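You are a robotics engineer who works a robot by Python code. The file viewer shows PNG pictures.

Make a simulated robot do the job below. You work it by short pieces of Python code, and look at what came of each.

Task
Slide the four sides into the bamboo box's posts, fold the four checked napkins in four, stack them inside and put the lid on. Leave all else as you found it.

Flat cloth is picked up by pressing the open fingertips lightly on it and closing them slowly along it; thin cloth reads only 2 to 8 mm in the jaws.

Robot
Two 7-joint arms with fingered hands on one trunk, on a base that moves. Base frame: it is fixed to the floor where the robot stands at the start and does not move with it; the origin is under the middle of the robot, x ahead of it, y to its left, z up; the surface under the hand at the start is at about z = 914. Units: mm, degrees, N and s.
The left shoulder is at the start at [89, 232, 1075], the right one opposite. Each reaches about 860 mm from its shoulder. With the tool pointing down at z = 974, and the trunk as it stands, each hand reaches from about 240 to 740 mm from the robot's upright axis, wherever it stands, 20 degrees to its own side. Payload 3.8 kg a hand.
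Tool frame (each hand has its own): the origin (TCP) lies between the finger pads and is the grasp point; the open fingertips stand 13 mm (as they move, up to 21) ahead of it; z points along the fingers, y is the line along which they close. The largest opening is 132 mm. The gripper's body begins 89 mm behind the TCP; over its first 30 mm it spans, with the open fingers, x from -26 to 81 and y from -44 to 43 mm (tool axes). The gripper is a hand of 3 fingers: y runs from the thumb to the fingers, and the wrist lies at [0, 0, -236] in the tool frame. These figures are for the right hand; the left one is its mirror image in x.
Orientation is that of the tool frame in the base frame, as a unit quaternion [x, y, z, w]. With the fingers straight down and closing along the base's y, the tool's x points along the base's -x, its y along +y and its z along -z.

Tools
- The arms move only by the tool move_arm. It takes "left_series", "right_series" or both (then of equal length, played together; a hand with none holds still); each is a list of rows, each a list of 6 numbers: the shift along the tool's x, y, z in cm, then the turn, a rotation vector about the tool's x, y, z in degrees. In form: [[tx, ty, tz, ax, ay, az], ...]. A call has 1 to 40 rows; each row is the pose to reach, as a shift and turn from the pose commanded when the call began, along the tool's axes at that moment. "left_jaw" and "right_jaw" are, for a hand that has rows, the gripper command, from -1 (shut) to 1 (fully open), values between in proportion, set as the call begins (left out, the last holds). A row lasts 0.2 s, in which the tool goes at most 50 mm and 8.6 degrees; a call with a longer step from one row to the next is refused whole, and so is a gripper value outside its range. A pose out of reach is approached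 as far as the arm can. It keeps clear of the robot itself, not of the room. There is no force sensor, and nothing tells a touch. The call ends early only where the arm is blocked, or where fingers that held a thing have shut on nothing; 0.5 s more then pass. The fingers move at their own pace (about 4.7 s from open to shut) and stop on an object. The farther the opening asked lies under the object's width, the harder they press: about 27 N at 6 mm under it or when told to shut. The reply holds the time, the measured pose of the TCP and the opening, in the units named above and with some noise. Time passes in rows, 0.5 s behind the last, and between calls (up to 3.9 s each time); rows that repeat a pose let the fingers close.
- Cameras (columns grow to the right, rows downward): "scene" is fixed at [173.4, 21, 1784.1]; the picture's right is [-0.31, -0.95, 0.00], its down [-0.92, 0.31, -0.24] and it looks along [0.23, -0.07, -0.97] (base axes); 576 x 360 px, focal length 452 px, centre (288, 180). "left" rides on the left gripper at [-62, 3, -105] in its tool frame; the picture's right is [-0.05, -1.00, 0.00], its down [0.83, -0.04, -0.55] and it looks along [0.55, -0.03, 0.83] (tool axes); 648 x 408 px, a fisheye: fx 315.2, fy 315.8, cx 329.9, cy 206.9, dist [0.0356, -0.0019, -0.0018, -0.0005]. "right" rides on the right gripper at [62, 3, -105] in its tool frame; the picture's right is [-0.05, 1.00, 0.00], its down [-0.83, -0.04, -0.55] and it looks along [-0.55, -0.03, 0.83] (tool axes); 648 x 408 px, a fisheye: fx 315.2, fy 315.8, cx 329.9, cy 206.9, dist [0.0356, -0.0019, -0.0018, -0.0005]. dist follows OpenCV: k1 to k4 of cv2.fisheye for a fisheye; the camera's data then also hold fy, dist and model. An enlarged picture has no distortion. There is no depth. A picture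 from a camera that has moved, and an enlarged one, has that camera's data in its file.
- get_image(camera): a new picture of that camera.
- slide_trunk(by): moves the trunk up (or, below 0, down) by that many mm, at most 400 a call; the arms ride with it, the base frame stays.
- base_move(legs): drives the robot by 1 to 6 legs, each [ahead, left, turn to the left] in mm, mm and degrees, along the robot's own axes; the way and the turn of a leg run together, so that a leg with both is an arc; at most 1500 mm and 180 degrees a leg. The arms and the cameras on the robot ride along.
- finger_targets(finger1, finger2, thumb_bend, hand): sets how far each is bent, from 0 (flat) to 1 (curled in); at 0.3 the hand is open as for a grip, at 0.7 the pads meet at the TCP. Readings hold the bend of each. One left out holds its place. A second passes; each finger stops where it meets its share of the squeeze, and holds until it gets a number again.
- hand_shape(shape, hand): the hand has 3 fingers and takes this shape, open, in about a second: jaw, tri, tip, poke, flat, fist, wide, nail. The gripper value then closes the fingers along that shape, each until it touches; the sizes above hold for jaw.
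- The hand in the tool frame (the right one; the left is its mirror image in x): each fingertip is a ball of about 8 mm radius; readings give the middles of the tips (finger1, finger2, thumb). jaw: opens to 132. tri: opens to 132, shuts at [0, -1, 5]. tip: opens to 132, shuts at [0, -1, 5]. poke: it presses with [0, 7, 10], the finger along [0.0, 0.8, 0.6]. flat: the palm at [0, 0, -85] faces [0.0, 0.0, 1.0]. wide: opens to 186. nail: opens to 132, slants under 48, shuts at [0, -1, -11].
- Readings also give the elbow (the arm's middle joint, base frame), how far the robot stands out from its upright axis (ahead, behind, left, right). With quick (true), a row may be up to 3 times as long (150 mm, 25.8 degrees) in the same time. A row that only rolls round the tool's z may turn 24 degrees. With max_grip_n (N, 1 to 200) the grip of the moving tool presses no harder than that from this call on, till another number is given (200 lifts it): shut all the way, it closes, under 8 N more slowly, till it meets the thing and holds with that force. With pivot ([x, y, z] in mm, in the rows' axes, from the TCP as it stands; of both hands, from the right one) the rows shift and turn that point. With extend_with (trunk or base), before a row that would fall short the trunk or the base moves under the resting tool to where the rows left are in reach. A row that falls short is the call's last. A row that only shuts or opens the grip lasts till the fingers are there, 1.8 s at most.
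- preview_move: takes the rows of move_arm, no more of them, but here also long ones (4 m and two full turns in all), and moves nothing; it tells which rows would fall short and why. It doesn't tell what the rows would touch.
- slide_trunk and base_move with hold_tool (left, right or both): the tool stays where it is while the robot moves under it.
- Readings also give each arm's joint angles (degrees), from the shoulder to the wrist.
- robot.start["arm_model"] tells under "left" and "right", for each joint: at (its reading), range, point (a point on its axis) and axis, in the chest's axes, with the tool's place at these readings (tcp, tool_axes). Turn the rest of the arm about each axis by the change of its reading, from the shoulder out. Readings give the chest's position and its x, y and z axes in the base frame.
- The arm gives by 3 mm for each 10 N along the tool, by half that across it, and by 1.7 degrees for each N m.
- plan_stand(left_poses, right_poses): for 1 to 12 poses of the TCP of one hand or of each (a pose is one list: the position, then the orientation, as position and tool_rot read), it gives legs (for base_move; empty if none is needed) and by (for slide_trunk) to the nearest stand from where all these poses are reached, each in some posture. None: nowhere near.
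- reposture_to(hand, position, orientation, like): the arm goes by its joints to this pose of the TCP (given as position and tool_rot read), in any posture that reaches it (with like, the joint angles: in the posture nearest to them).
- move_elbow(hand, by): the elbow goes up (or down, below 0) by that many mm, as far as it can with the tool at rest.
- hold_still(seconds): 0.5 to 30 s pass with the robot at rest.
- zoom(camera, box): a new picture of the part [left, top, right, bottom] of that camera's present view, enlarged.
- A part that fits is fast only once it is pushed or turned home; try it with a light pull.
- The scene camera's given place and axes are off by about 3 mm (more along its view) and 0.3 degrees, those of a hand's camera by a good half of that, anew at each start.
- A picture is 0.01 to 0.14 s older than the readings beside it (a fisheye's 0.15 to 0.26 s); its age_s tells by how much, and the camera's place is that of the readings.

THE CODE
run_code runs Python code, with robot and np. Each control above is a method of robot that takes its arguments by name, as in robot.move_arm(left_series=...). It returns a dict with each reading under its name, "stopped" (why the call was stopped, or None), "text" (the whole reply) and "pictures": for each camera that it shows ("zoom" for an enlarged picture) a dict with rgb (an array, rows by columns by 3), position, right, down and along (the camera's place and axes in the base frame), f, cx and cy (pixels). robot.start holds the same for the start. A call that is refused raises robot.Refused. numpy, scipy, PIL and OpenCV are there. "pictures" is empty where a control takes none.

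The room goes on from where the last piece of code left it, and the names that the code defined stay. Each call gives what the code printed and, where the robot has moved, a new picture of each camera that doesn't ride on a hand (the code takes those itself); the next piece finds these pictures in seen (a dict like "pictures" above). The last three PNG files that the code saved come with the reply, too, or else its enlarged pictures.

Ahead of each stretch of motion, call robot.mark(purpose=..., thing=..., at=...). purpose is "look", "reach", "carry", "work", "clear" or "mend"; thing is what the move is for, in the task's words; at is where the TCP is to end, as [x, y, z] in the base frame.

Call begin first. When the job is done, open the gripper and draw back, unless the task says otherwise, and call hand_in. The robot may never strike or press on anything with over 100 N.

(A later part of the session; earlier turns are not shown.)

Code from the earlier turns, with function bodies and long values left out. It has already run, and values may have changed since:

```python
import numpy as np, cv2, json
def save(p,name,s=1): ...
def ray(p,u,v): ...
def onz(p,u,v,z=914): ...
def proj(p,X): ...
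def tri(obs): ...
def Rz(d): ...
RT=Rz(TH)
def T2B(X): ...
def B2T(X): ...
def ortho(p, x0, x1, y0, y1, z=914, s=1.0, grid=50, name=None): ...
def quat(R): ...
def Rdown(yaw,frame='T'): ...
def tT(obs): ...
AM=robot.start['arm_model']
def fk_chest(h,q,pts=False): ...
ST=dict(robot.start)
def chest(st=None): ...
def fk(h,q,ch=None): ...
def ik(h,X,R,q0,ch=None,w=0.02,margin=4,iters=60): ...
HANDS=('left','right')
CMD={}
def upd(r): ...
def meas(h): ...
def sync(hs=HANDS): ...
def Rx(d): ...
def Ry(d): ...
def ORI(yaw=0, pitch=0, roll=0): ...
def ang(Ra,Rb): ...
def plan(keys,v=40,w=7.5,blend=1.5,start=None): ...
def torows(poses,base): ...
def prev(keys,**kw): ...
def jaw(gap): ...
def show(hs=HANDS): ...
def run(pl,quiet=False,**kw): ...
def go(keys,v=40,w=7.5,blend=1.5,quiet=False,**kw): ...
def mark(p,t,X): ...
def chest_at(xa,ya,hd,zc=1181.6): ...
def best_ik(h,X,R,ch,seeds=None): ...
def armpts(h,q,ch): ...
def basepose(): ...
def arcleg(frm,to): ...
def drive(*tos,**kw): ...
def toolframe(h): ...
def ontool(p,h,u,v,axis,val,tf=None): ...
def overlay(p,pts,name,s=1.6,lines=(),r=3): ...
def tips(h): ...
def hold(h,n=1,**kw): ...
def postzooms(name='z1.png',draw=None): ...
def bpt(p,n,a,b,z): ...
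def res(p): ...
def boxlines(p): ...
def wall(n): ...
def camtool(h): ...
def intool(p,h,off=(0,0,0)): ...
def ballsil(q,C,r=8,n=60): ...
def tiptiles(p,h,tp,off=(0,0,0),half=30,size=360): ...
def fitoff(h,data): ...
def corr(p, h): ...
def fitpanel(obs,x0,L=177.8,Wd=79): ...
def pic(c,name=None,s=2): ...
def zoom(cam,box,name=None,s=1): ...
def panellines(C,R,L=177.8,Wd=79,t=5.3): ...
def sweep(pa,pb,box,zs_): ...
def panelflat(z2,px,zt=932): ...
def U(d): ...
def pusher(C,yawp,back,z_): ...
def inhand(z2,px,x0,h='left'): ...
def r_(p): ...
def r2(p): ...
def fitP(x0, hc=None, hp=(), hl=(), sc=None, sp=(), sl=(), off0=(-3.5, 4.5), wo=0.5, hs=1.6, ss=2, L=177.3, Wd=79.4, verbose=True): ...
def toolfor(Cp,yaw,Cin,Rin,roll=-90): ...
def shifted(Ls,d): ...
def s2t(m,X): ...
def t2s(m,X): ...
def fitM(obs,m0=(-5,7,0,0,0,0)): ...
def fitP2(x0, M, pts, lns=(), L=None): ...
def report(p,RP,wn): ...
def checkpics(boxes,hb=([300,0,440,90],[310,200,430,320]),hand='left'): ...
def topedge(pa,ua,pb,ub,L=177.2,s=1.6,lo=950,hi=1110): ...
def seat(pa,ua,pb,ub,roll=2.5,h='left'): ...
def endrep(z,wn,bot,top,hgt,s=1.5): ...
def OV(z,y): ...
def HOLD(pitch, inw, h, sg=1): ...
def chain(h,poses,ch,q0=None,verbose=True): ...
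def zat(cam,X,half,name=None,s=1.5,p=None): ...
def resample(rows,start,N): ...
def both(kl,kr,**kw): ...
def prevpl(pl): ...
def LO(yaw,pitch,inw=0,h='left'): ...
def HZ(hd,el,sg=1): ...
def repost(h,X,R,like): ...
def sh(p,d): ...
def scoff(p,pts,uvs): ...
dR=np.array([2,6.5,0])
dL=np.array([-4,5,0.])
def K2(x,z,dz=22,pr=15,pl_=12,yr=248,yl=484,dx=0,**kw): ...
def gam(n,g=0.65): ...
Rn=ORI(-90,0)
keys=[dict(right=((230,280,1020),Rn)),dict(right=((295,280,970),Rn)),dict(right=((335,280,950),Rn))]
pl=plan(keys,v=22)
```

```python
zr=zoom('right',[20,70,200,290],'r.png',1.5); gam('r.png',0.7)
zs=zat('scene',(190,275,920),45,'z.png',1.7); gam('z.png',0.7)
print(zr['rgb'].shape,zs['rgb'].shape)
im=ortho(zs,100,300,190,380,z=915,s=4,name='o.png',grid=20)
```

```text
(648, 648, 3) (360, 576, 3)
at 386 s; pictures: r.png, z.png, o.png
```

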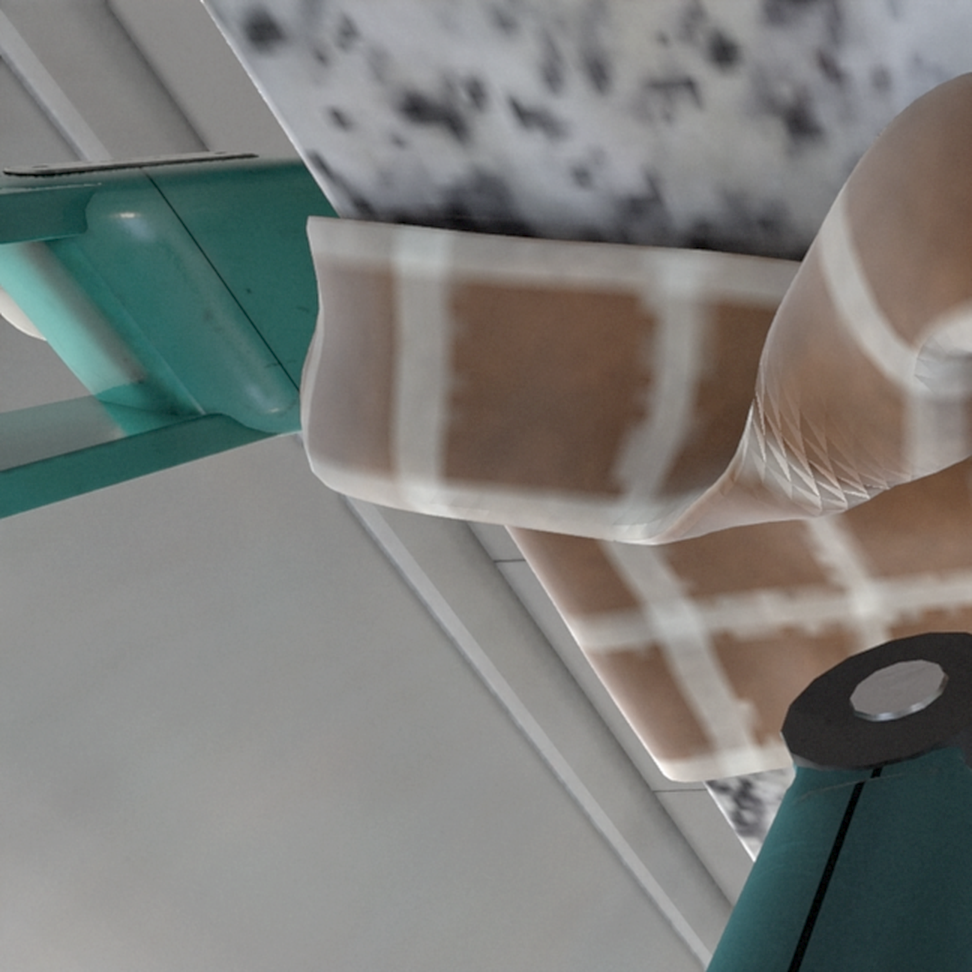

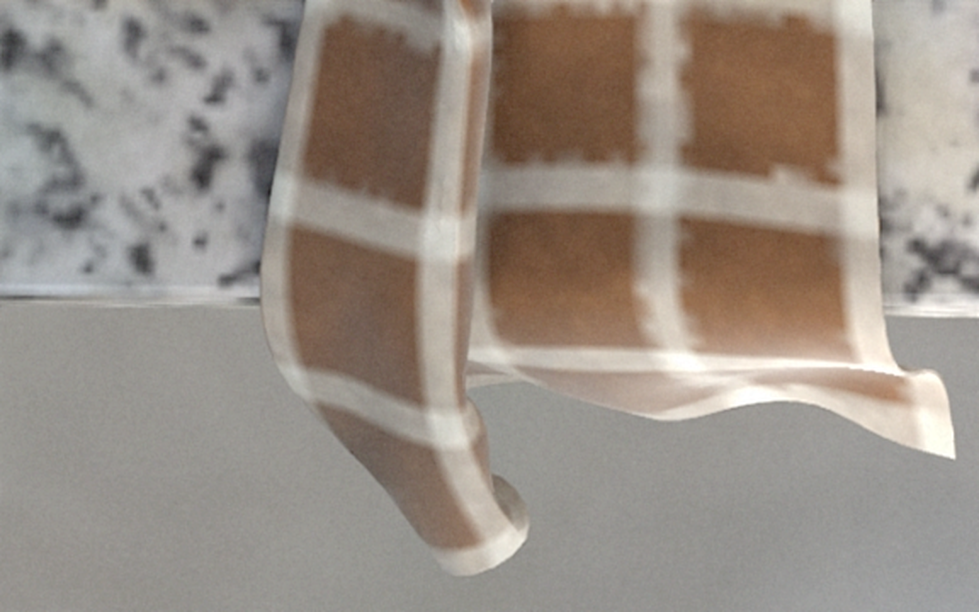

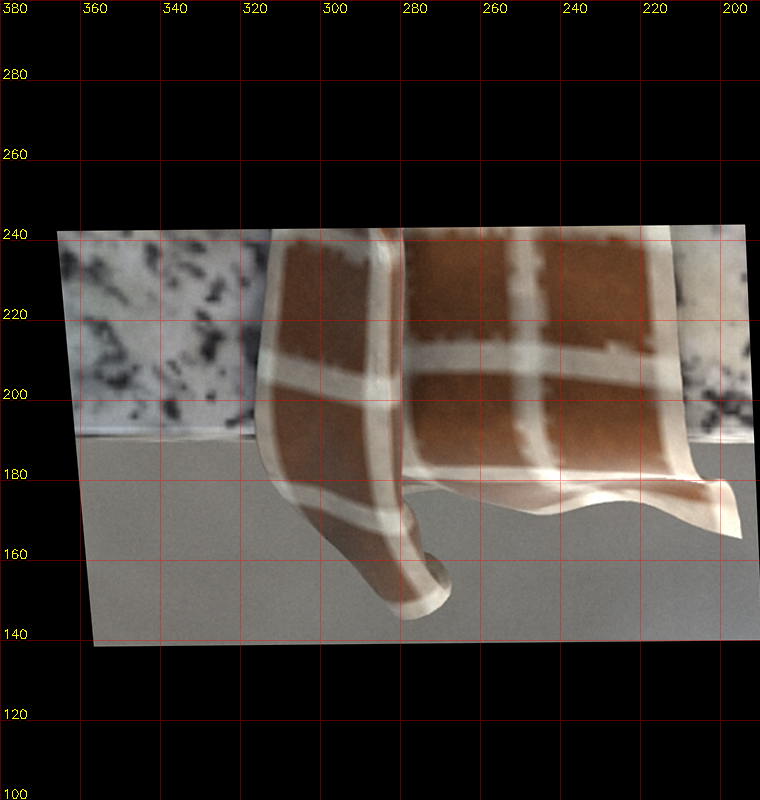

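```python
mark('mend','brown napkin',(356,280,938))
r=go([dict(right=((356,280,938),Rn))],v=10,blend=1)
mark('clear','brown napkin',(350,280,1010))
r=run({'right':[(np.array([356+d,280,938.]),Rn) for d in (1,3,5,7,9,10,10)]},right_jaw=jaw(44))
r=go([dict(right=((362,280,985),Rn))],v=20,blend=1)
```

```text
right T [355.6 280.4 938. ] err [-0.4  0.4  0. ] aerr 0.1 gap 0.0 q [104  38 -98  75 108 -73  55] elb [ 168.   62. 1255.]
right T [366.3 280.4 937.9] err [ 0.3  0.4 -0.1] aerr 0.2 gap 42.6 q [104  37 -98  72 108 -73  53] elb [ 170.   68. 1251.]
right T [361.7 280.3 985.1] err [-0.3  0.3  0.1] aerr 0.2 gap 42.6 q [108  39 -96  73 110 -77  53] elb [ 164.   62. 1278.]
at 390 s; pictures: scene
```

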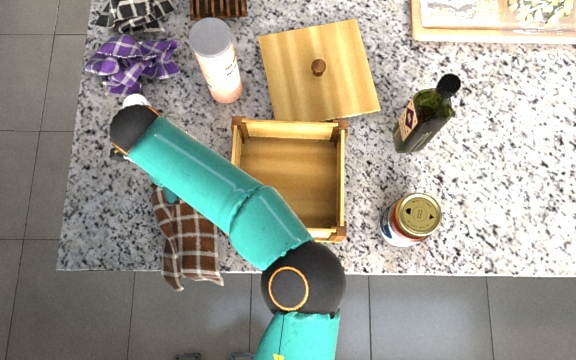

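```python
pr=pic('right','r.png',1.6); gam('r.png',0.7)
zs=zat('scene',(250,275,920),75,'z.png',1.7); gam('z.png',0.7)
im=ortho(zs,120,400,170,400,z=915,s=3.5,name='o.png',grid=20)
```

```text
at 390 s; pictures: r.png, z.png, o.png
```

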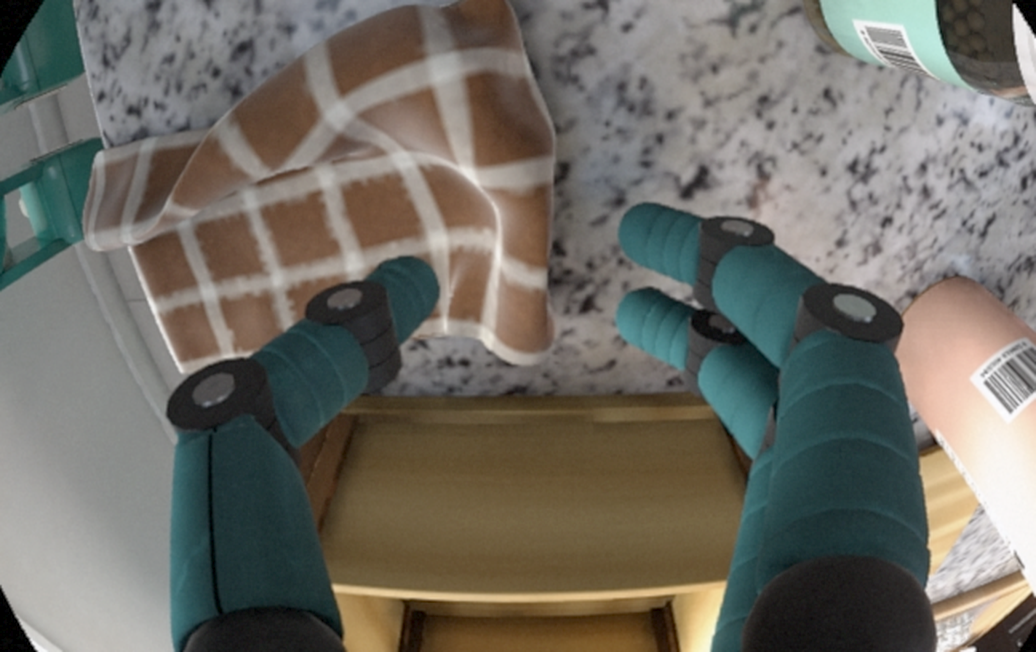

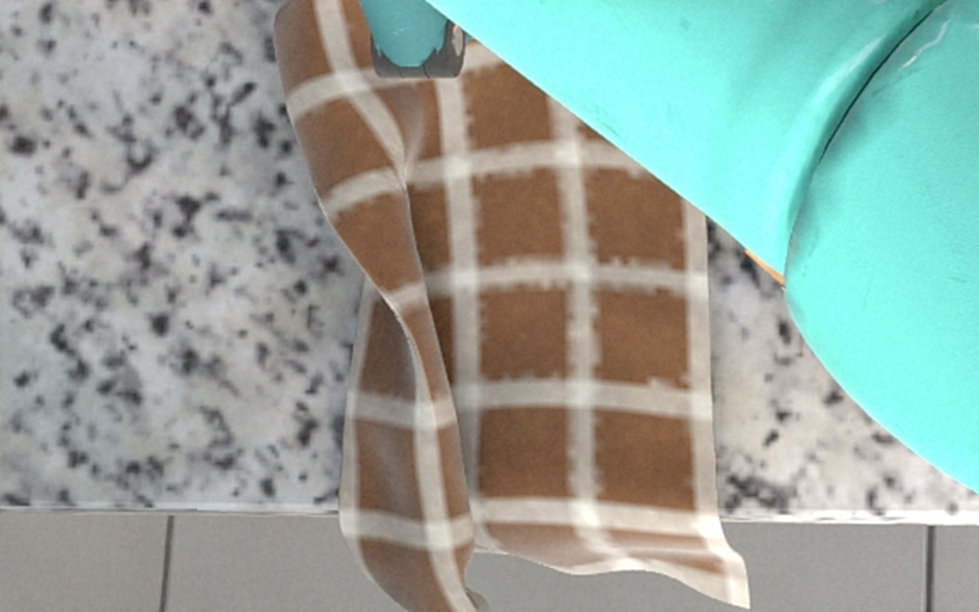

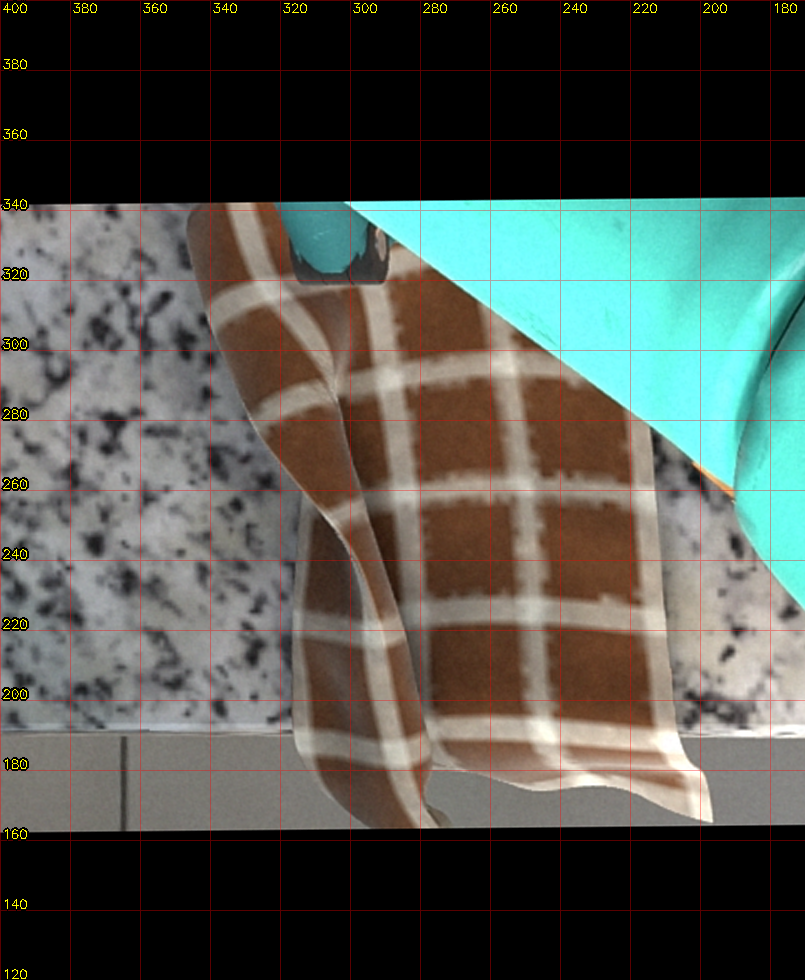

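```python
for h in HANDS: print(h,AM[h]['range'])
ch1=chest_at(-400,260,0)
for h,poses in [('left',[((90,290,975),ORI(0,65)),((160,285,945),ORI(0,65)),((165,330,930),HOLD(65,0,'left')),((200,328,1050),HOLD(45,8,'left')),((200,328,1230),HOLD(30,10,'left'))]),
                ('right',[((95,150,945),HOLD(65,0,'right')),((170,228,915),HOLD(65,0,'right')),((200,232,1050),HOLD(45,8,'right')),((200,232,1230),HOLD(30,10,'right'))])]:
    qs=best_ik(h,poses[0][0],poses[0][1],ch1)
    for q in qs:
        print(h,'seed',q.round()); chain(h,poses,ch1,q)
    print('from now'); chain(h,[(CMD[h][0]+np.array([-224,-89,0]),CMD[h][1])]+poses,ch1)
```

```text
left [[-66.0, 170.0], [-23.0, 147.0], [-147.0, 147.0], [2.0, 144.0], [-164.0, 164.0], [-115.0, 115.0], [-172.0, 172.0]]
right [[-66.0, 170.0], [-23.0, 147.0], [-147.0, 147.0], [2.0, 144.0], [-164.0, 164.0], [-115.0, 115.0], [-172.0, 172.0]]
left seed [ 102.   33. -106.  124. -158.   96.   37.]
   left [ 90. 290. 975.] [ 102.   33. -106.  124. -158.   96.   37.] 0.0
   left [160. 285. 945.] [ 103.   30. -112.  109. -159.   82.   38.] 0.3
   left [165. 330. 930.] [ 113.   28. -129.  111. -159.   74.  145.] 0.2
   left [ 200.  328. 1050.] [ 136.   41. -133.  105. -120.   31.  111.] 0.3
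   left [ 200.  328. 1230.] [ 142.   47. -118.   77.  -54.   56.   45.] 0.3
left seed [ 102.   33. -106.  124. -158.   96.   37.]
   left [ 90. 290. 975.] [ 102.   33. -106.  124. -158.   96.   37.] 0.0
   left [160. 285. 945.] [ 103.   30. -112.  109. -159.   82.   38.] 0.3
   left [165. 330. 930.] [ 113.   28. -129.  111. -159.   74.  145.] 0.2
   left [ 200.  328. 1050.] [ 136.   41. -133.  105. -120.   31.  111.] 0.3
   left [ 200.  328. 1230.] [ 142.   47. -118.   77.  -54.   56.   45.] 0.3
from now
   left [ 106.  531. 1040.] [ 71.  79. -57.  85. -49.  73.  14.] 0.0
   left [ 90. 290. 975.] [ 100.   33. -104.  124. -159.   97.   36.] 0.1
   left [160. 285. 945.] [ 103.   30. -112.  109. -159.   82.   38.] 0.0
   left [165. 330. 930.] [ 113.   28. -129.  111. -159.   74.  145.] 0.2
   left [ 200.  328. 1050.] [ 136.   41. -133.  105. -120.   31.  111.] 0.3
   left [ 200.  328. 1230.] [ 142.   47. -118.   77.  -54.   56.   45.] 0.3
right seed [  95.   45. -111.  130.    9.  -92.  -54.]
   right [ 95. 150. 945.] [  95.   45. -111.  130.    9.  -92.  -54.] 0.0
   right [170. 228. 915.] [  94.   31. -107.  105.   14.  -81.  -58.] 0.0
   right [ 200.  232. 1050.] [111.  46. -96. 102.  58. -58. -88.] 0.0
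   right [ 200.  232. 1230.] [ 124.   44.  -85.   74.  100.  -74. -125.] 0.0
right seed [ 75.  49. -90. 130.   2. -94. -74.]
   right [ 95. 150. 945.] [ 75.  49. -90. 130.   2. -94. -74.] 0.1
   right [170. 228. 915.] [ 78.  33. -88. 106.   5. -84. -75.] 0.0
   right [ 200.  232. 1050.] [  93.   44.  -72.  101.   50.  -73. -100.] 0.0
   right [ 200.  232. 1230.] [ 112.   41.  -61.   73.   83.  -88. -124.] 0.0
from now
   right [138. 191. 985.] [109.  38. -96.  74. 111. -77.  54.] 0.3
   right [ 95. 150. 945.] [ 124.   23. -142.  129.   21.  -81.  -16.] 0.3
   right [170. 228. 915.] [ 119.   14. -137.  104.   29.  -69.  -25.] 0.0
   right [ 200.  232. 1050.] [ 143.   27. -142.  101.   64.  -22.  -58.] 0.2
   right [ 200.  232. 1230.] [ 143.   41. -119.   74.  128.  -56. -134.] 0.2
at 390 s; pictures: none, as the robot has not moved
```

```python
keys=[dict(right=((350,275,1040),ORI(-60,0))),dict(right=((335,255,1075),Ry(-25)@ORI(10,0))),dict(right=((325,235,1060),HOLD(60,0,'right')))]
pl=plan(keys,v=30,w=8)
ok=prevpl(pl)
chain('right',[CMD['right']]+[k['right'] for k in keys],chest())
# left reposture path
qa=np.array(ST['left_joint angles']); 
qb,e=ik('left',T2B((70,310,1010)),RT@ORI(0,62),[95,45,-100,125,20,-92,-140],ch1,margin=6); print(qb.round(),e)
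for t in np.linspace(0,1,9):
    X,R=fk('left',qa+(qb-qa)*t,ch1); print(B2T(X).round(),(RT.T@R)[:,2].round(2))
```

```text
26 rows: right hand would fall short: row 26 (row 26: the arm would meet the robot's body; short by 0.0 mm and 10.0 degrees; another posture of the arm reaches the last pose; with extend_with the robot looks for a place from which the rows are in reach)
   right [362. 280. 985.] [108.  39. -96.  73. 111. -77.  53.] 0.0
   right [ 350.  275. 1040.] [111.  43. -92.  76. 111. -83.  25.] 0.1
   right [ 335.  255. 1075.] [115.  57. -91. 108.  87. -73. -22.] 0.0
   right [ 325.  235. 1060.] [ 121.   56. -114.  135.   34.  -77.  -56.] 0.0
[ 102.   40.  -98.  133.   27.  -98. -148.] 0.29518061418450775
[ 120.  517. 1036.] [ 0.  -0.7 -0.7]
[ 150.  407. 1072.] [ 0.2 -0.8 -0.5]
[ 165.  320. 1111.] [ 0.3 -0.9 -0.3]
[ 172.  258. 1137.] [ 0.4 -0.9 -0.2]
[ 173.  221. 1139.] [ 0.6 -0.8 -0.1]
[ 165.  205. 1115.] [ 0.7 -0.7 -0.2]
[ 145.  215. 1073.] [ 0.8 -0.5 -0.3]
[ 111.  251. 1031.] [ 0.9 -0.3 -0.4]
[  70.  310. 1010.] [ 0.9 -0.  -0.5]
at 390 s; pictures: scene
```

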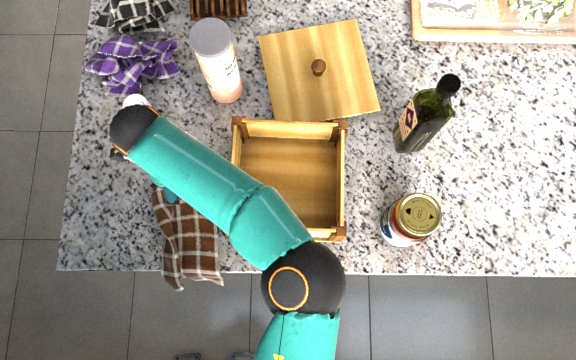

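```python
keys=[dict(right=((360,265,1045),ORI(-60,0))),dict(right=((375,215,1080),Ry(-22)@ORI(10,0))),dict(right=((390,175,1070),HOLD(50,0,'right')))]
pl=plan(keys,v=30,w=8)
if prevpl(pl):
    mark('reach','brown napkin',(116,86,1070)); r=run(pl)
    r=drive((-450,260,0))
```

```text
25 rows: every row is in reach
right T [ 389.8  175.3 1069.7] err [-0.2  0.3 -0.3] aerr 0.2 gap 42.6 q [ 113   68 -103  120   50  -61  -85] elb [  84.  -77. 1324.]
stopped None base [-451.   263.1   -0.5] chest [-358.3, 400.1, 1182.4] out [600.0, 280.0, 560.0, 510.0]
left T [  64.1  517.2 1039.7] err [0. 0. 0.] aerr 0.0 gap 4.8 q [ 72  75 -58  81 -50  75  14] elb [-233.  760. 1201.]
right T [ 110.1   70.5 1068.9] err [0. 0. 0.] aerr 0.0 gap 42.6 q [ 113   68 -103  120   50  -61  -85] elb [-203. -172. 1324.]
at 398 s; pictures: scene
```

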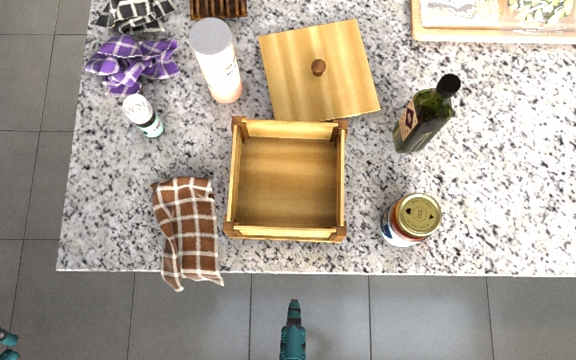

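```python
qb,e=ik('left',T2B((75,305,990)),RT@ORI(0,65),[95,45,-100,120,20,-88,-140],chest(),margin=6); print(qb.round(),e)
qa=np.array(ST['left_joint angles'])
for t in np.linspace(0,1,7):
    X,R=fk('left',qa+(qb-qa)*t); print(B2T(X).round(),end=' ')
mark('reach','brown napkin',(75,305,990))
repost('left',(75,305,990),ORI(0,65),qb)
```

```text
[ 100.   38. -102.  120.   21.  -89. -150.] 0.09805113940968452
[  64.  517. 1039.] [ 106.  387. 1075.] [ 130.  294. 1108.] [ 144.  239. 1112.] [ 143.  222. 1079.] [ 120.  244. 1026.] [ 75. 305. 990.] None
left T [ 75.2 305.2 990. ] err [0. 0. 0.] aerr 0.0 gap 4.8 q [ 101   38 -103  120   22  -89 -149] elb [-111.  566. 1234.]
at 402 s; pictures: scene
```

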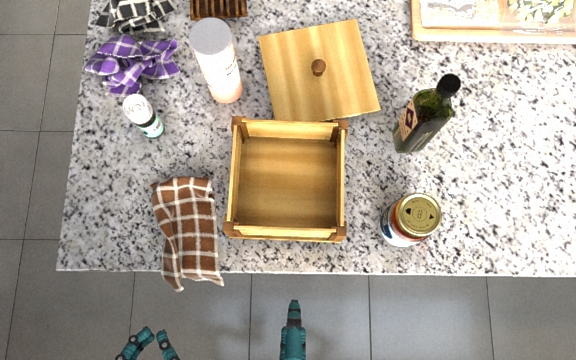

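```python
kl=[dict(left=((92,295,972),ORI(0,65)))]
kr=[dict(right=((95,120,990),HOLD(65,0,'right'))),dict(right=((105,160,935),HOLD(72,0,'right')))]
pl=both(kl,kr,v=25)
if prevpl(pl):
    mark('reach','brown napkin',(105,160,935)); r=run(pl,left_jaw=jaw(44),right_jaw=jaw(52))
```

```text
9 rows: every row is in reach
left T [ 92.  294.6 972.4] err [ 0.  -0.4  0.4] aerr 0.2 gap 42.4 q [  99   35 -104  114   20  -86 -149] elb [-106.  553. 1221.]
right T [104.4 160.2 934.9] err [-0.6  0.2 -0.1] aerr 0.3 gap 50.6 q [  90   42 -108  115    1  -84  -56] elb [-124.  -85. 1180.]
at 405 s; pictures: scene
```

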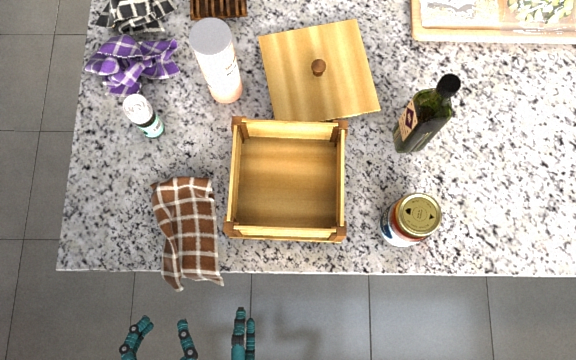

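```python
pL=pic('left','l.png',1.6); gam('l.png',0.7); pr=pic('right','r.png',1.6); gam('r.png',0.7)
zs=zat('scene',(180,255,920),50,'z.png',1.7); gam('z.png',0.7)
```

```text
at 405 s; pictures: l.png, r.png, z.png
```

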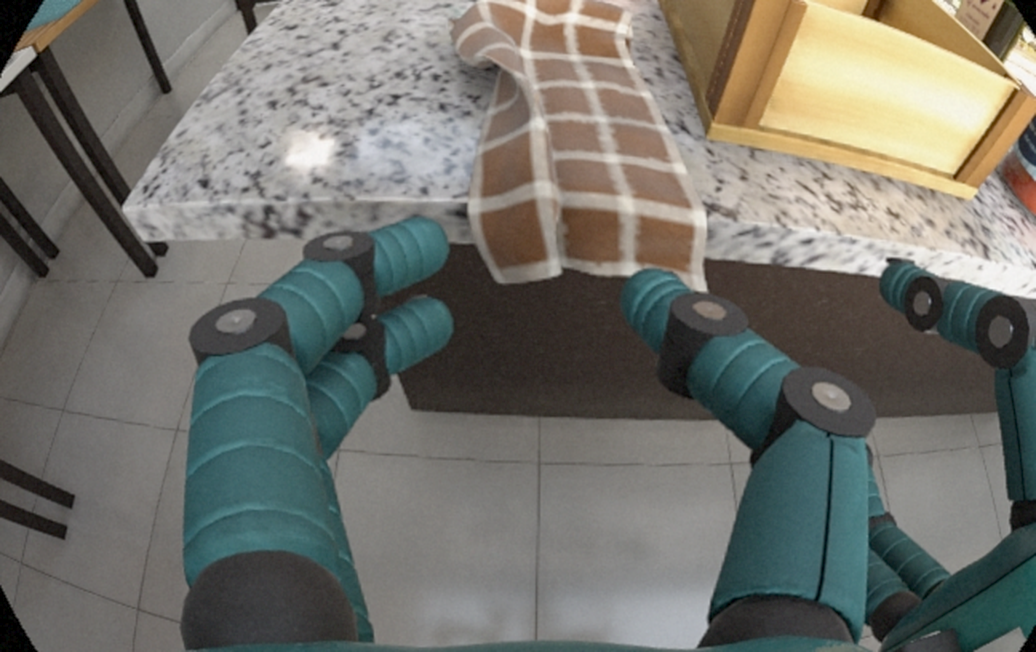

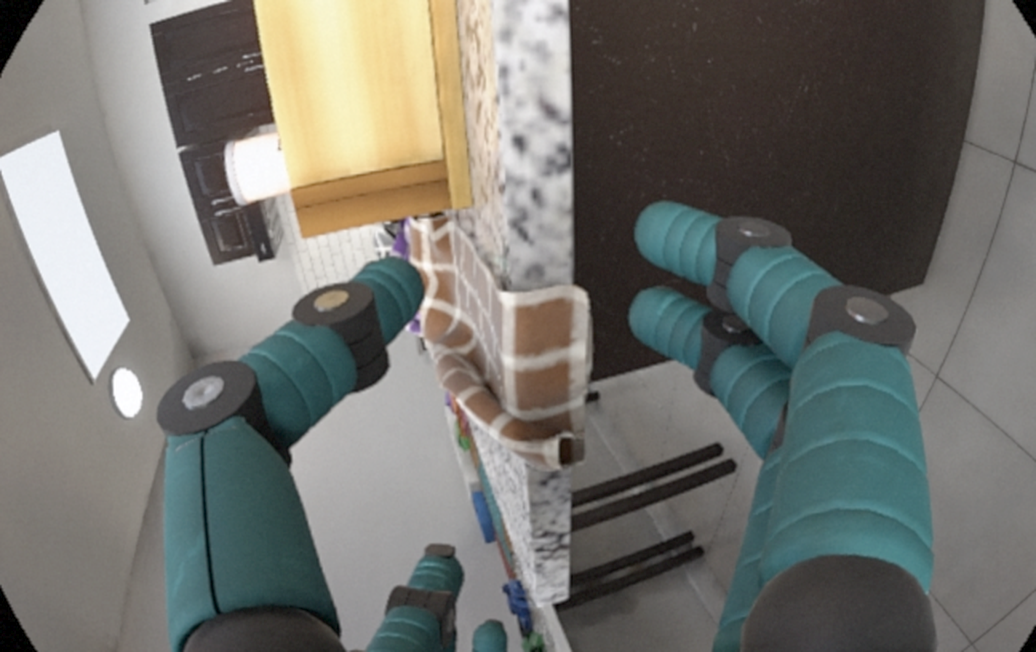

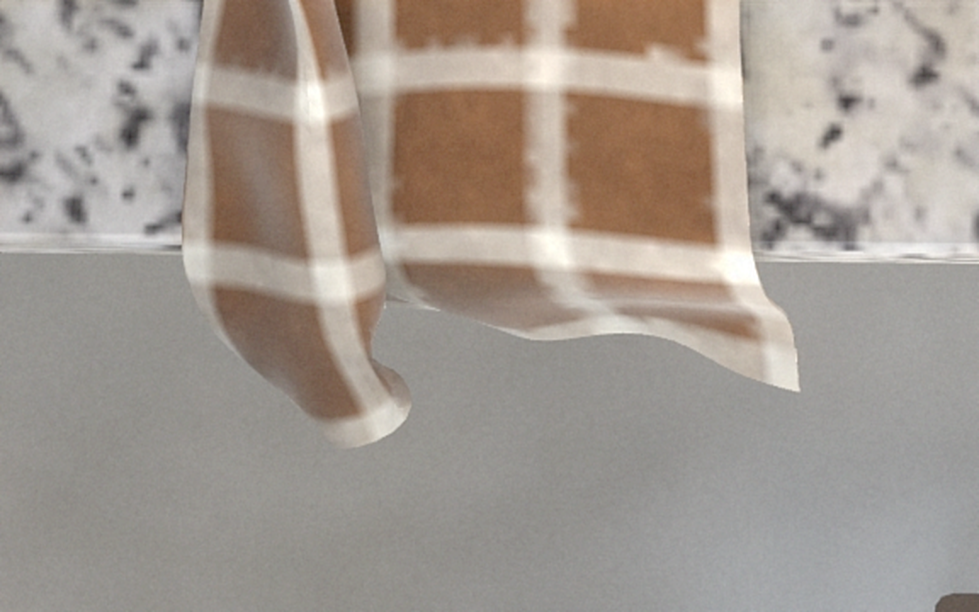

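```python
zl=zoom('left',[280,70,460,220],'l.png',1.5); gam('l.png',0.7)
zr=zoom('right',[255,160,395,310],'r.png',1.5); gam('r.png',0.7)
print(zl['rgb'].shape,zr['rgb'].shape,B2T(zl['position']),B2T(zr['position']))
```

```text
(648, 648, 3) (648, 648, 3) [  20.2  299.5 1076.6] [  4.8 102.1 965. ]
at 405 s; pictures: l.png, r.png
```

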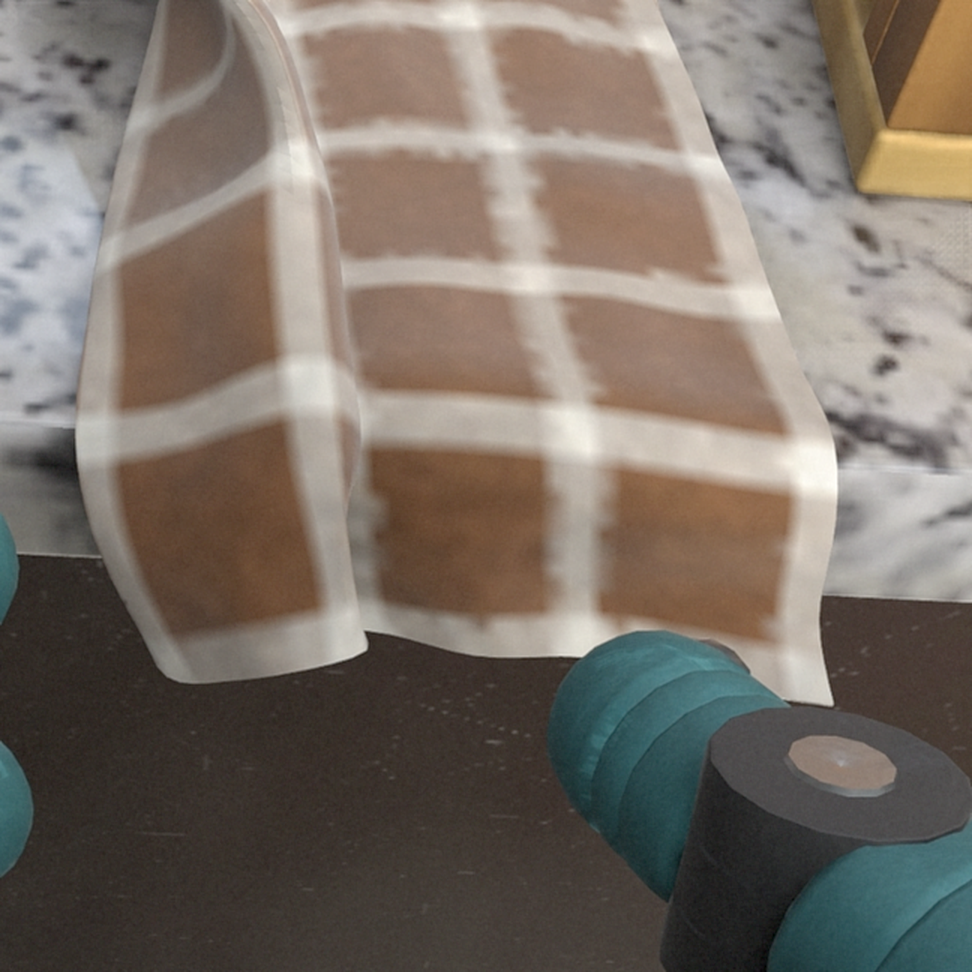

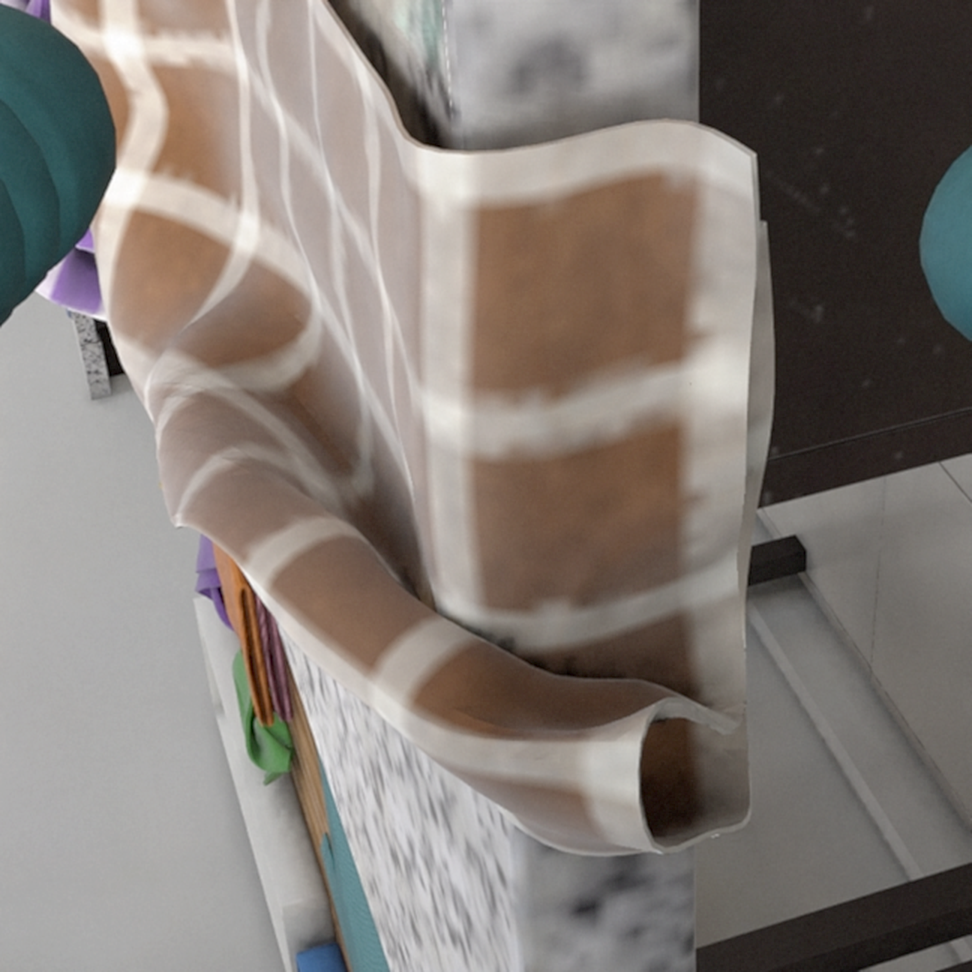

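```python
zlR=sh(zl,dR-dL) if len(np.atleast_1d(dR))==3 else sh(zl,np.r_[np.array(dR)-np.array(dL),2.5])
print(dR,dL)
def T3(*obs): 
    X,e=tT([(p,u/s,v/s) for p,u,v,s in obs]); return X.round(1),e
zsR=sh(zs,np.r_[dR[:2],0])
print('corner',T3((zlR,833,703,1.5),(zr,757,153,1.5)),T3((zsR,800,390,1.7),(zr,757,153,1.5)))
print('s33',T3((zlR,575,657,1.5),(zr,750,365,1.5)))
print('s66',T3((zlR,368,632,1.5),(zr,745,570,1.5)))
print('tube stripe end',T3((zlR,340,657,1.5),(zr,640,765,1.5)),T3((zsR,385,437,1.7),(zr,640,765,1.5)))
print('tube left end',T3((zlR,175,682,1.5),(zr,748,825,1.5)),T3((zlR,175,682,1.5),(zr,660,850,1.5)))
print('tube stripe1 cross',T3((zlR,312,385,1.5),(zr,390,700,1.5)),T3((zsR,330,282,1.7),(zr,390,700,1.5)))
print('edge bend',T3((zlR,835,465,1.5),(zr,445,150,1.5)))
# slab edge lines in right cam
for u,v in [(452,20),(455,120),(520,900),(525,965)]: print('top',B2T(onz(zr,u/1.5,v/1.5,917.5)).round(1))
def onx(p,u,v,x):
    d=RT.T@ray(p,u,v); c=B2T(p['position']); return c+d*(x-c[0])/d[0]
for u,v in [(452,20),(455,120),(520,900),(700,20),(697,900)]: print('x=192',onx(zr,u/1.5,v/1.5,192).round(1))
for u,v in [(20,425),(900,470),(20,553),(900,598)]: print('left: ',B2T(onz(zl,u/1.5,v/1.5,915)).round(1),onx(zl,u/1.5,v/1.5,187).round(1))
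```

```text
[2.  6.5 0. ] [-4.  5.  0.]
corner (array([167.9, 206.3, 889.5]), array([1.4, 1.4])) (array([167.5, 205.4, 890.9]), array([0.4, 0.4]))
s33 (array([179.6, 243.7, 883.9]), array([2.1, 2.1]))
s66 (array([181.4, 277.4, 884.2]), array([1.2, 1.2]))
tube stripe end (array([159.5, 283.8, 906.9]), array([2., 2.])) (array([158.4, 281.8, 908.8]), array([1.1, 1.1]))
tube left end (array([165.5, 307.4, 890.2]), array([1.4, 1.4])) (array([160.6, 305.6, 901.8]), array([4.8, 4.8]))
tube stripe1 cross (array([186.6, 289.6, 931.3]), array([2.1, 2.1])) (array([186.5, 288.5, 933. ]), array([1., 1.]))
edge bend (array([190.9, 211.9, 916.9]), array([1.7, 1.7]))
top [186.7 192.8 917.5]
top [188.8 205.9 917.5]
top [187.1 334.2 917.5]
top [187.1 349.1 917.5]
x=192 [192.  195.5 916.1]
x=192 [192.  207.7 916.7]
x=192 [192.  340.5 916.2]
x=192 [192.  201.3 887.2]
x=192 [192.  352.9 887.7]
left:  [184.1 330.2 915. ] [187.  330.8 912.2]
left:  [184.5 201.2 915. ] [187.  199.7 912.5]
left:  [160.  327.7 915. ] [187.  333.2 883.9]
left:  [160. 206. 915.] [187.  187.9 883.8]
at 405 s; pictures: none, as the robot has not moved
```

```python
GL=HOLD(85,15,'left'); GR=HOLD(85,15,'right')
kl=[dict(left=((100,322,930),Ry(-75)@Rx(-8)@ORI(55))),dict(left=((118,311,906),GL)),dict(left=((160,299,904),GL),v=14)]
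kr=[dict(right=((112,200,908),GR)),dict(right=((160,216,903),GR),v=14)]
pl=both(kl,kr,v=25,w=8)
if prevpl(pl):
    mark('reach','brown napkin',(160,216,903)); r=run(pl,left_jaw=jaw(54),right_jaw=jaw(54))
    print(tips('left'),tips('right'))
```

```text
16 rows: every row is in reach
left T [159.9 298.7 904.8] err [-0.1 -0.3  0.8] aerr 0.3 gap 52.6 q [ 64  37 -86  93 -34 -61 -67] elb [-161.  617. 1047.]
right T [159.2 215.9 903.4] err [-0.8 -0.1  0.4] aerr 0.2 gap 53.0 q [  84   34 -114   93  -25  -71  -45] elb [-120.  -54. 1131.]
[array([165.9, 309. , 869.4]), array([159.2, 286. , 871.2]), array([166.6, 297.4, 940. ])] [array([163.6, 205.9, 867.1]), array([158.1, 228.7, 868.3]), array([166.2, 217.6, 939.1])]
at 408 s; pictures: scene
```

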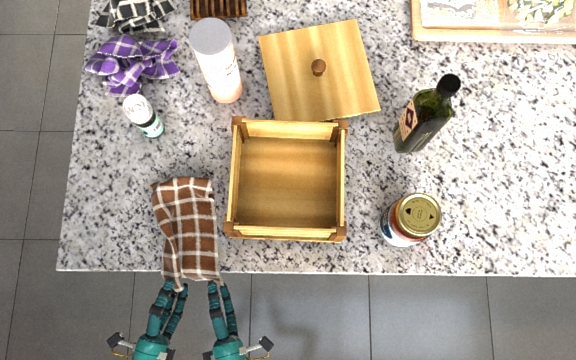

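```python
zl=zoom('left',[200,90,460,300],'l.png',1.5); gam('l.png',0.65)
zr=zoom('right',[200,90,460,300],'r.png',1.5); gam('r.png',0.65)
zs=zat('scene',(170,255,920),50,'z.png',1.7); gam('z.png',0.7)
```

```text
at 408 s; pictures: l.png, r.png, z.png
```

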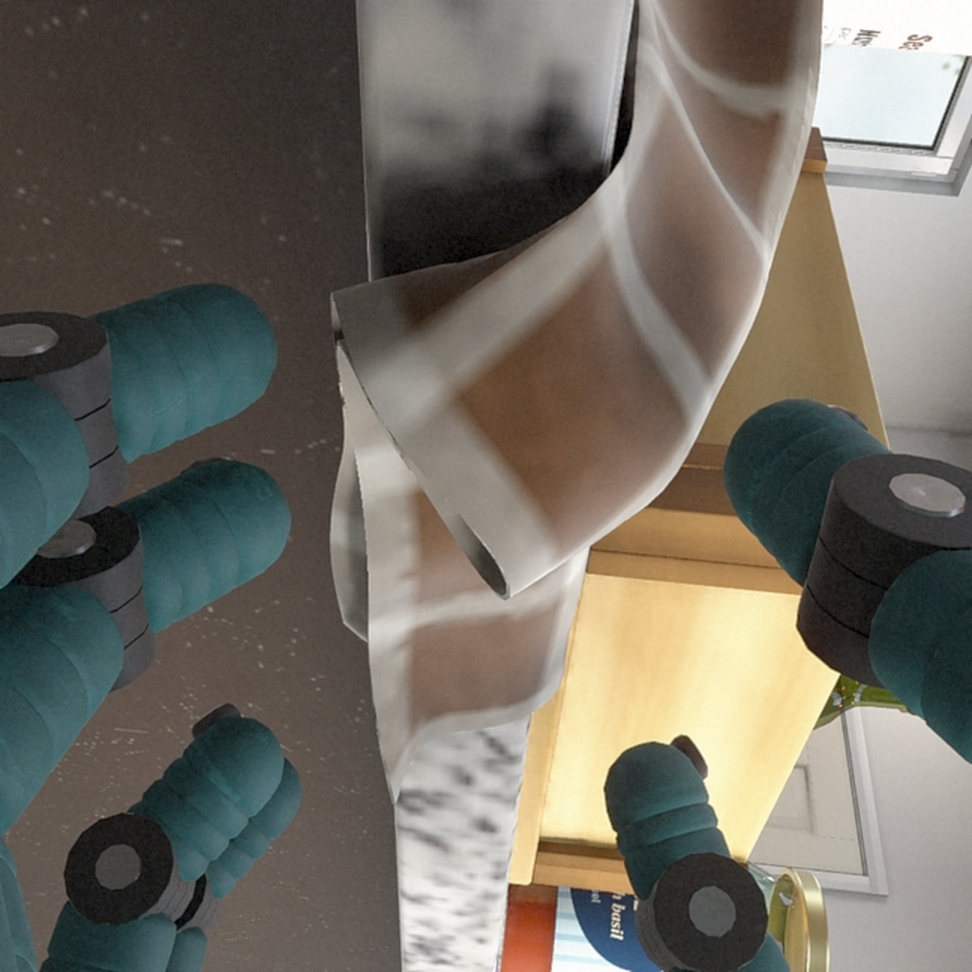

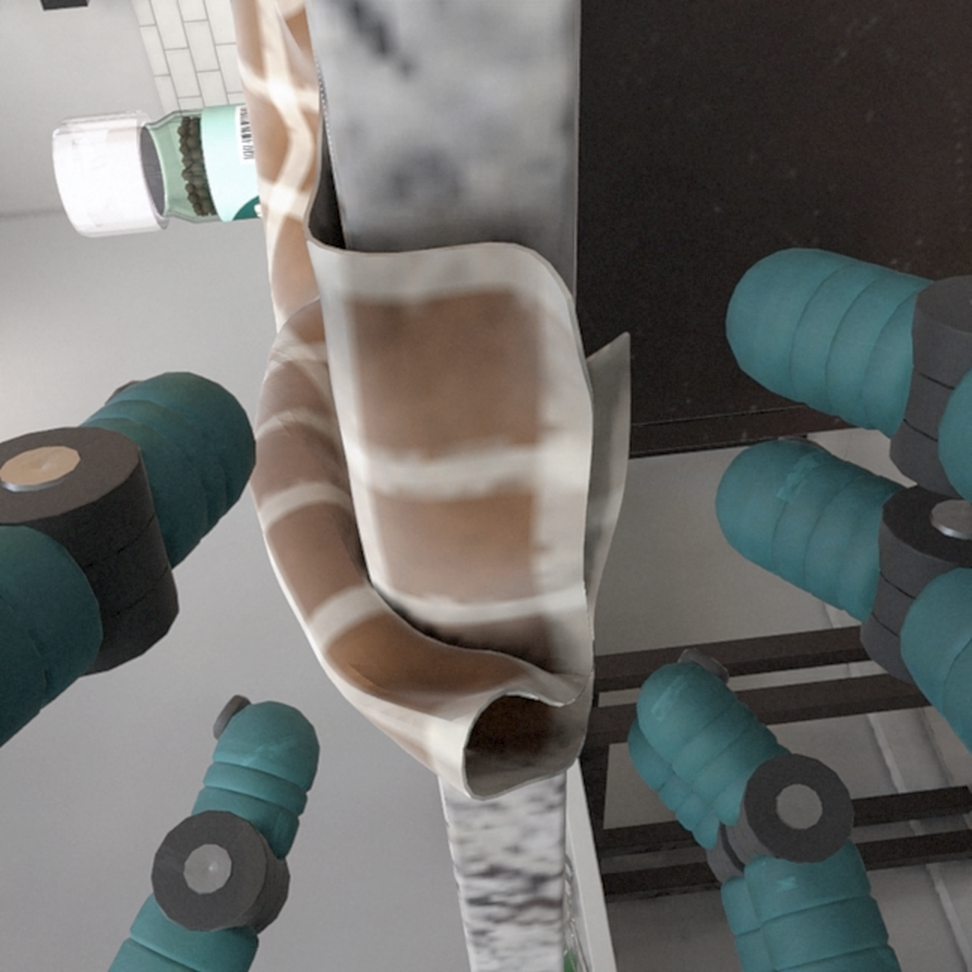

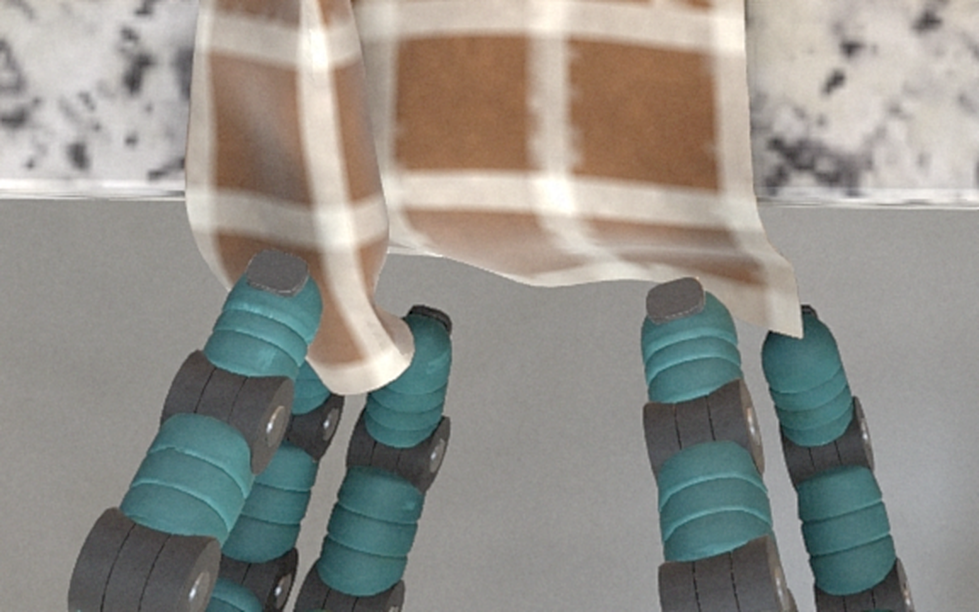

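```python
dRL=np.array([6,1.5,2.5])
zlR=sh(zl,dRL); zsR=sh(zs,dR)
def epi(pa,u,v,s,pb,sb,ds):
    c=pa['position']; d=ray(pa,u/s,v/s); d=d/np.linalg.norm(d)
    for t in ds: 
        X=c+d*t; print('   ',B2T(X).round(0),(proj(pb,X)*sb).round(0))
print('check tips', (proj(zlR,T2B(tips('right')[2]))*1.5).round(), (proj(zr,T2B(tips('left')[2]+dRL))*1.5).round(), (proj(zsR,T2B(tips('right')[2]))*1.7).round(),(proj(zsR,T2B(tips('left')[2]+dRL))*1.7).round())
print('crease corner'); epi(zlR,333,293,1.5,zr,1.5,range(115,160,5))
print('stripe end'); epi(zlR,395,430,1.5,zr,1.5,range(110,140,5))
print('2nd layer corner'); epi(zr,628,333,1.5,zlR,1.5,range(120,165,5))
print('top corner'); epi(zr,570,295,1.5,zlR,1.5,range(110,140,5))
```

```text
check tips [654. 817.] [284. 756.] [703. 339.] [263. 299.]
crease corner
    [167. 322. 888.] [591. 810.]
    [171. 320. 887.] [593. 784.]
    [175. 317. 886.] [595. 757.]
    [179. 314. 885.] [596. 731.]
    [183. 311. 884.] [598. 705.]
    [187. 308. 883.] [600. 679.]
    [191. 305. 882.] [602. 653.]
    [195. 302. 882.] [603. 627.]
    [199. 299. 881.] [605. 601.]
stripe end
    [156. 315. 896.] [558. 855.]
    [159. 311. 896.] [558. 827.]
    [163. 308. 895.] [559. 799.]
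    [166. 305. 894.] [559. 771.]
    [170. 301. 894.] [559. 743.]
    [174. 298. 893.] [560. 715.]
2nd layer corner
    [166. 208. 887.] [363. 813.]
    [169. 211. 886.] [361. 786.]
    [173. 214. 885.] [359. 758.]
    [177. 217. 884.] [357. 731.]
    [181. 220. 884.] [356. 704.]
    [185. 223. 883.] [354. 677.]
    [189. 226. 882.] [352. 650.]
    [192. 229. 881.] [350. 623.]
    [196. 232. 880.] [348. 596.]
top corner
    [161. 198. 894.] [399. 861.]
    [165. 201. 894.] [398. 834.]
    [169. 204. 893.] [398. 806.]
    [173. 207. 892.] [397. 780.]
    [177. 210. 892.] [397. 753.]
    [181. 213. 891.] [396. 726.]
at 408 s; pictures: none, as the robot has not moved
```

```python
GL=HOLD(85,22,'left'); GR=HOLD(85,5,'right')
PLs=[(176,297,905.5),(175,297,909),(169,299,912.5),(165.5,302,919.5),(165,305,927)]
PRs=[(186,227,908.5),(185,227,912.3),(179,227,916),(175.5,227,923),(175,227,930)]
keys=[dict(left=(a,GL),right=(b,GR),n=n) for a,b,n in zip(PLs,PRs,[3,1.5,1.5,1.5,1.2])]
pl=plan(keys,v=12,w=4,blend=0.7)
if prevpl(pl):
    mark('reach','brown napkin',(175,227,930)); r=run(pl)
    print(tips('left'),tips('right'))
```

```text
10 rows: every row is in reach
left T [165.2 304.2 927.5] err [ 0.2 -0.8  0.5] aerr 0.3 gap 52.6 q [ 66  42 -85  96 -36 -52 -63] elb [-162.  642. 1070.]
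right T [174.6 226.9 930.7] err [-0.4 -0.1  0.7] aerr 0.3 gap 53.0 q [  86   29 -109   91  -13  -78  -52] elb [-114.  -23. 1138.]
[array([172.4, 313.4, 892. ]), array([163. , 291.4, 894. ]), array([171.7, 302.5, 962.7])] [array([177.1, 215.8, 894.5]), array([175.5, 239.1, 895.4]), array([181.9, 227.9, 966.4])]
at 411 s; pictures: scene
```

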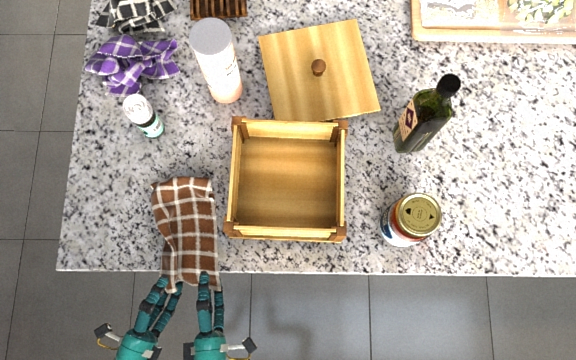

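```python
zl=zoom('left',[180,90,440,300],'l.png',1.5); gam('l.png',0.65)
zr=zoom('right',[220,90,480,300],'r.png',1.5); gam('r.png',0.65)
zs=zat('scene',(170,260,920),50,'z.png',1.7); gam('z.png',0.7)
```

```text
at 411 s; pictures: l.png, r.png, z.png
```

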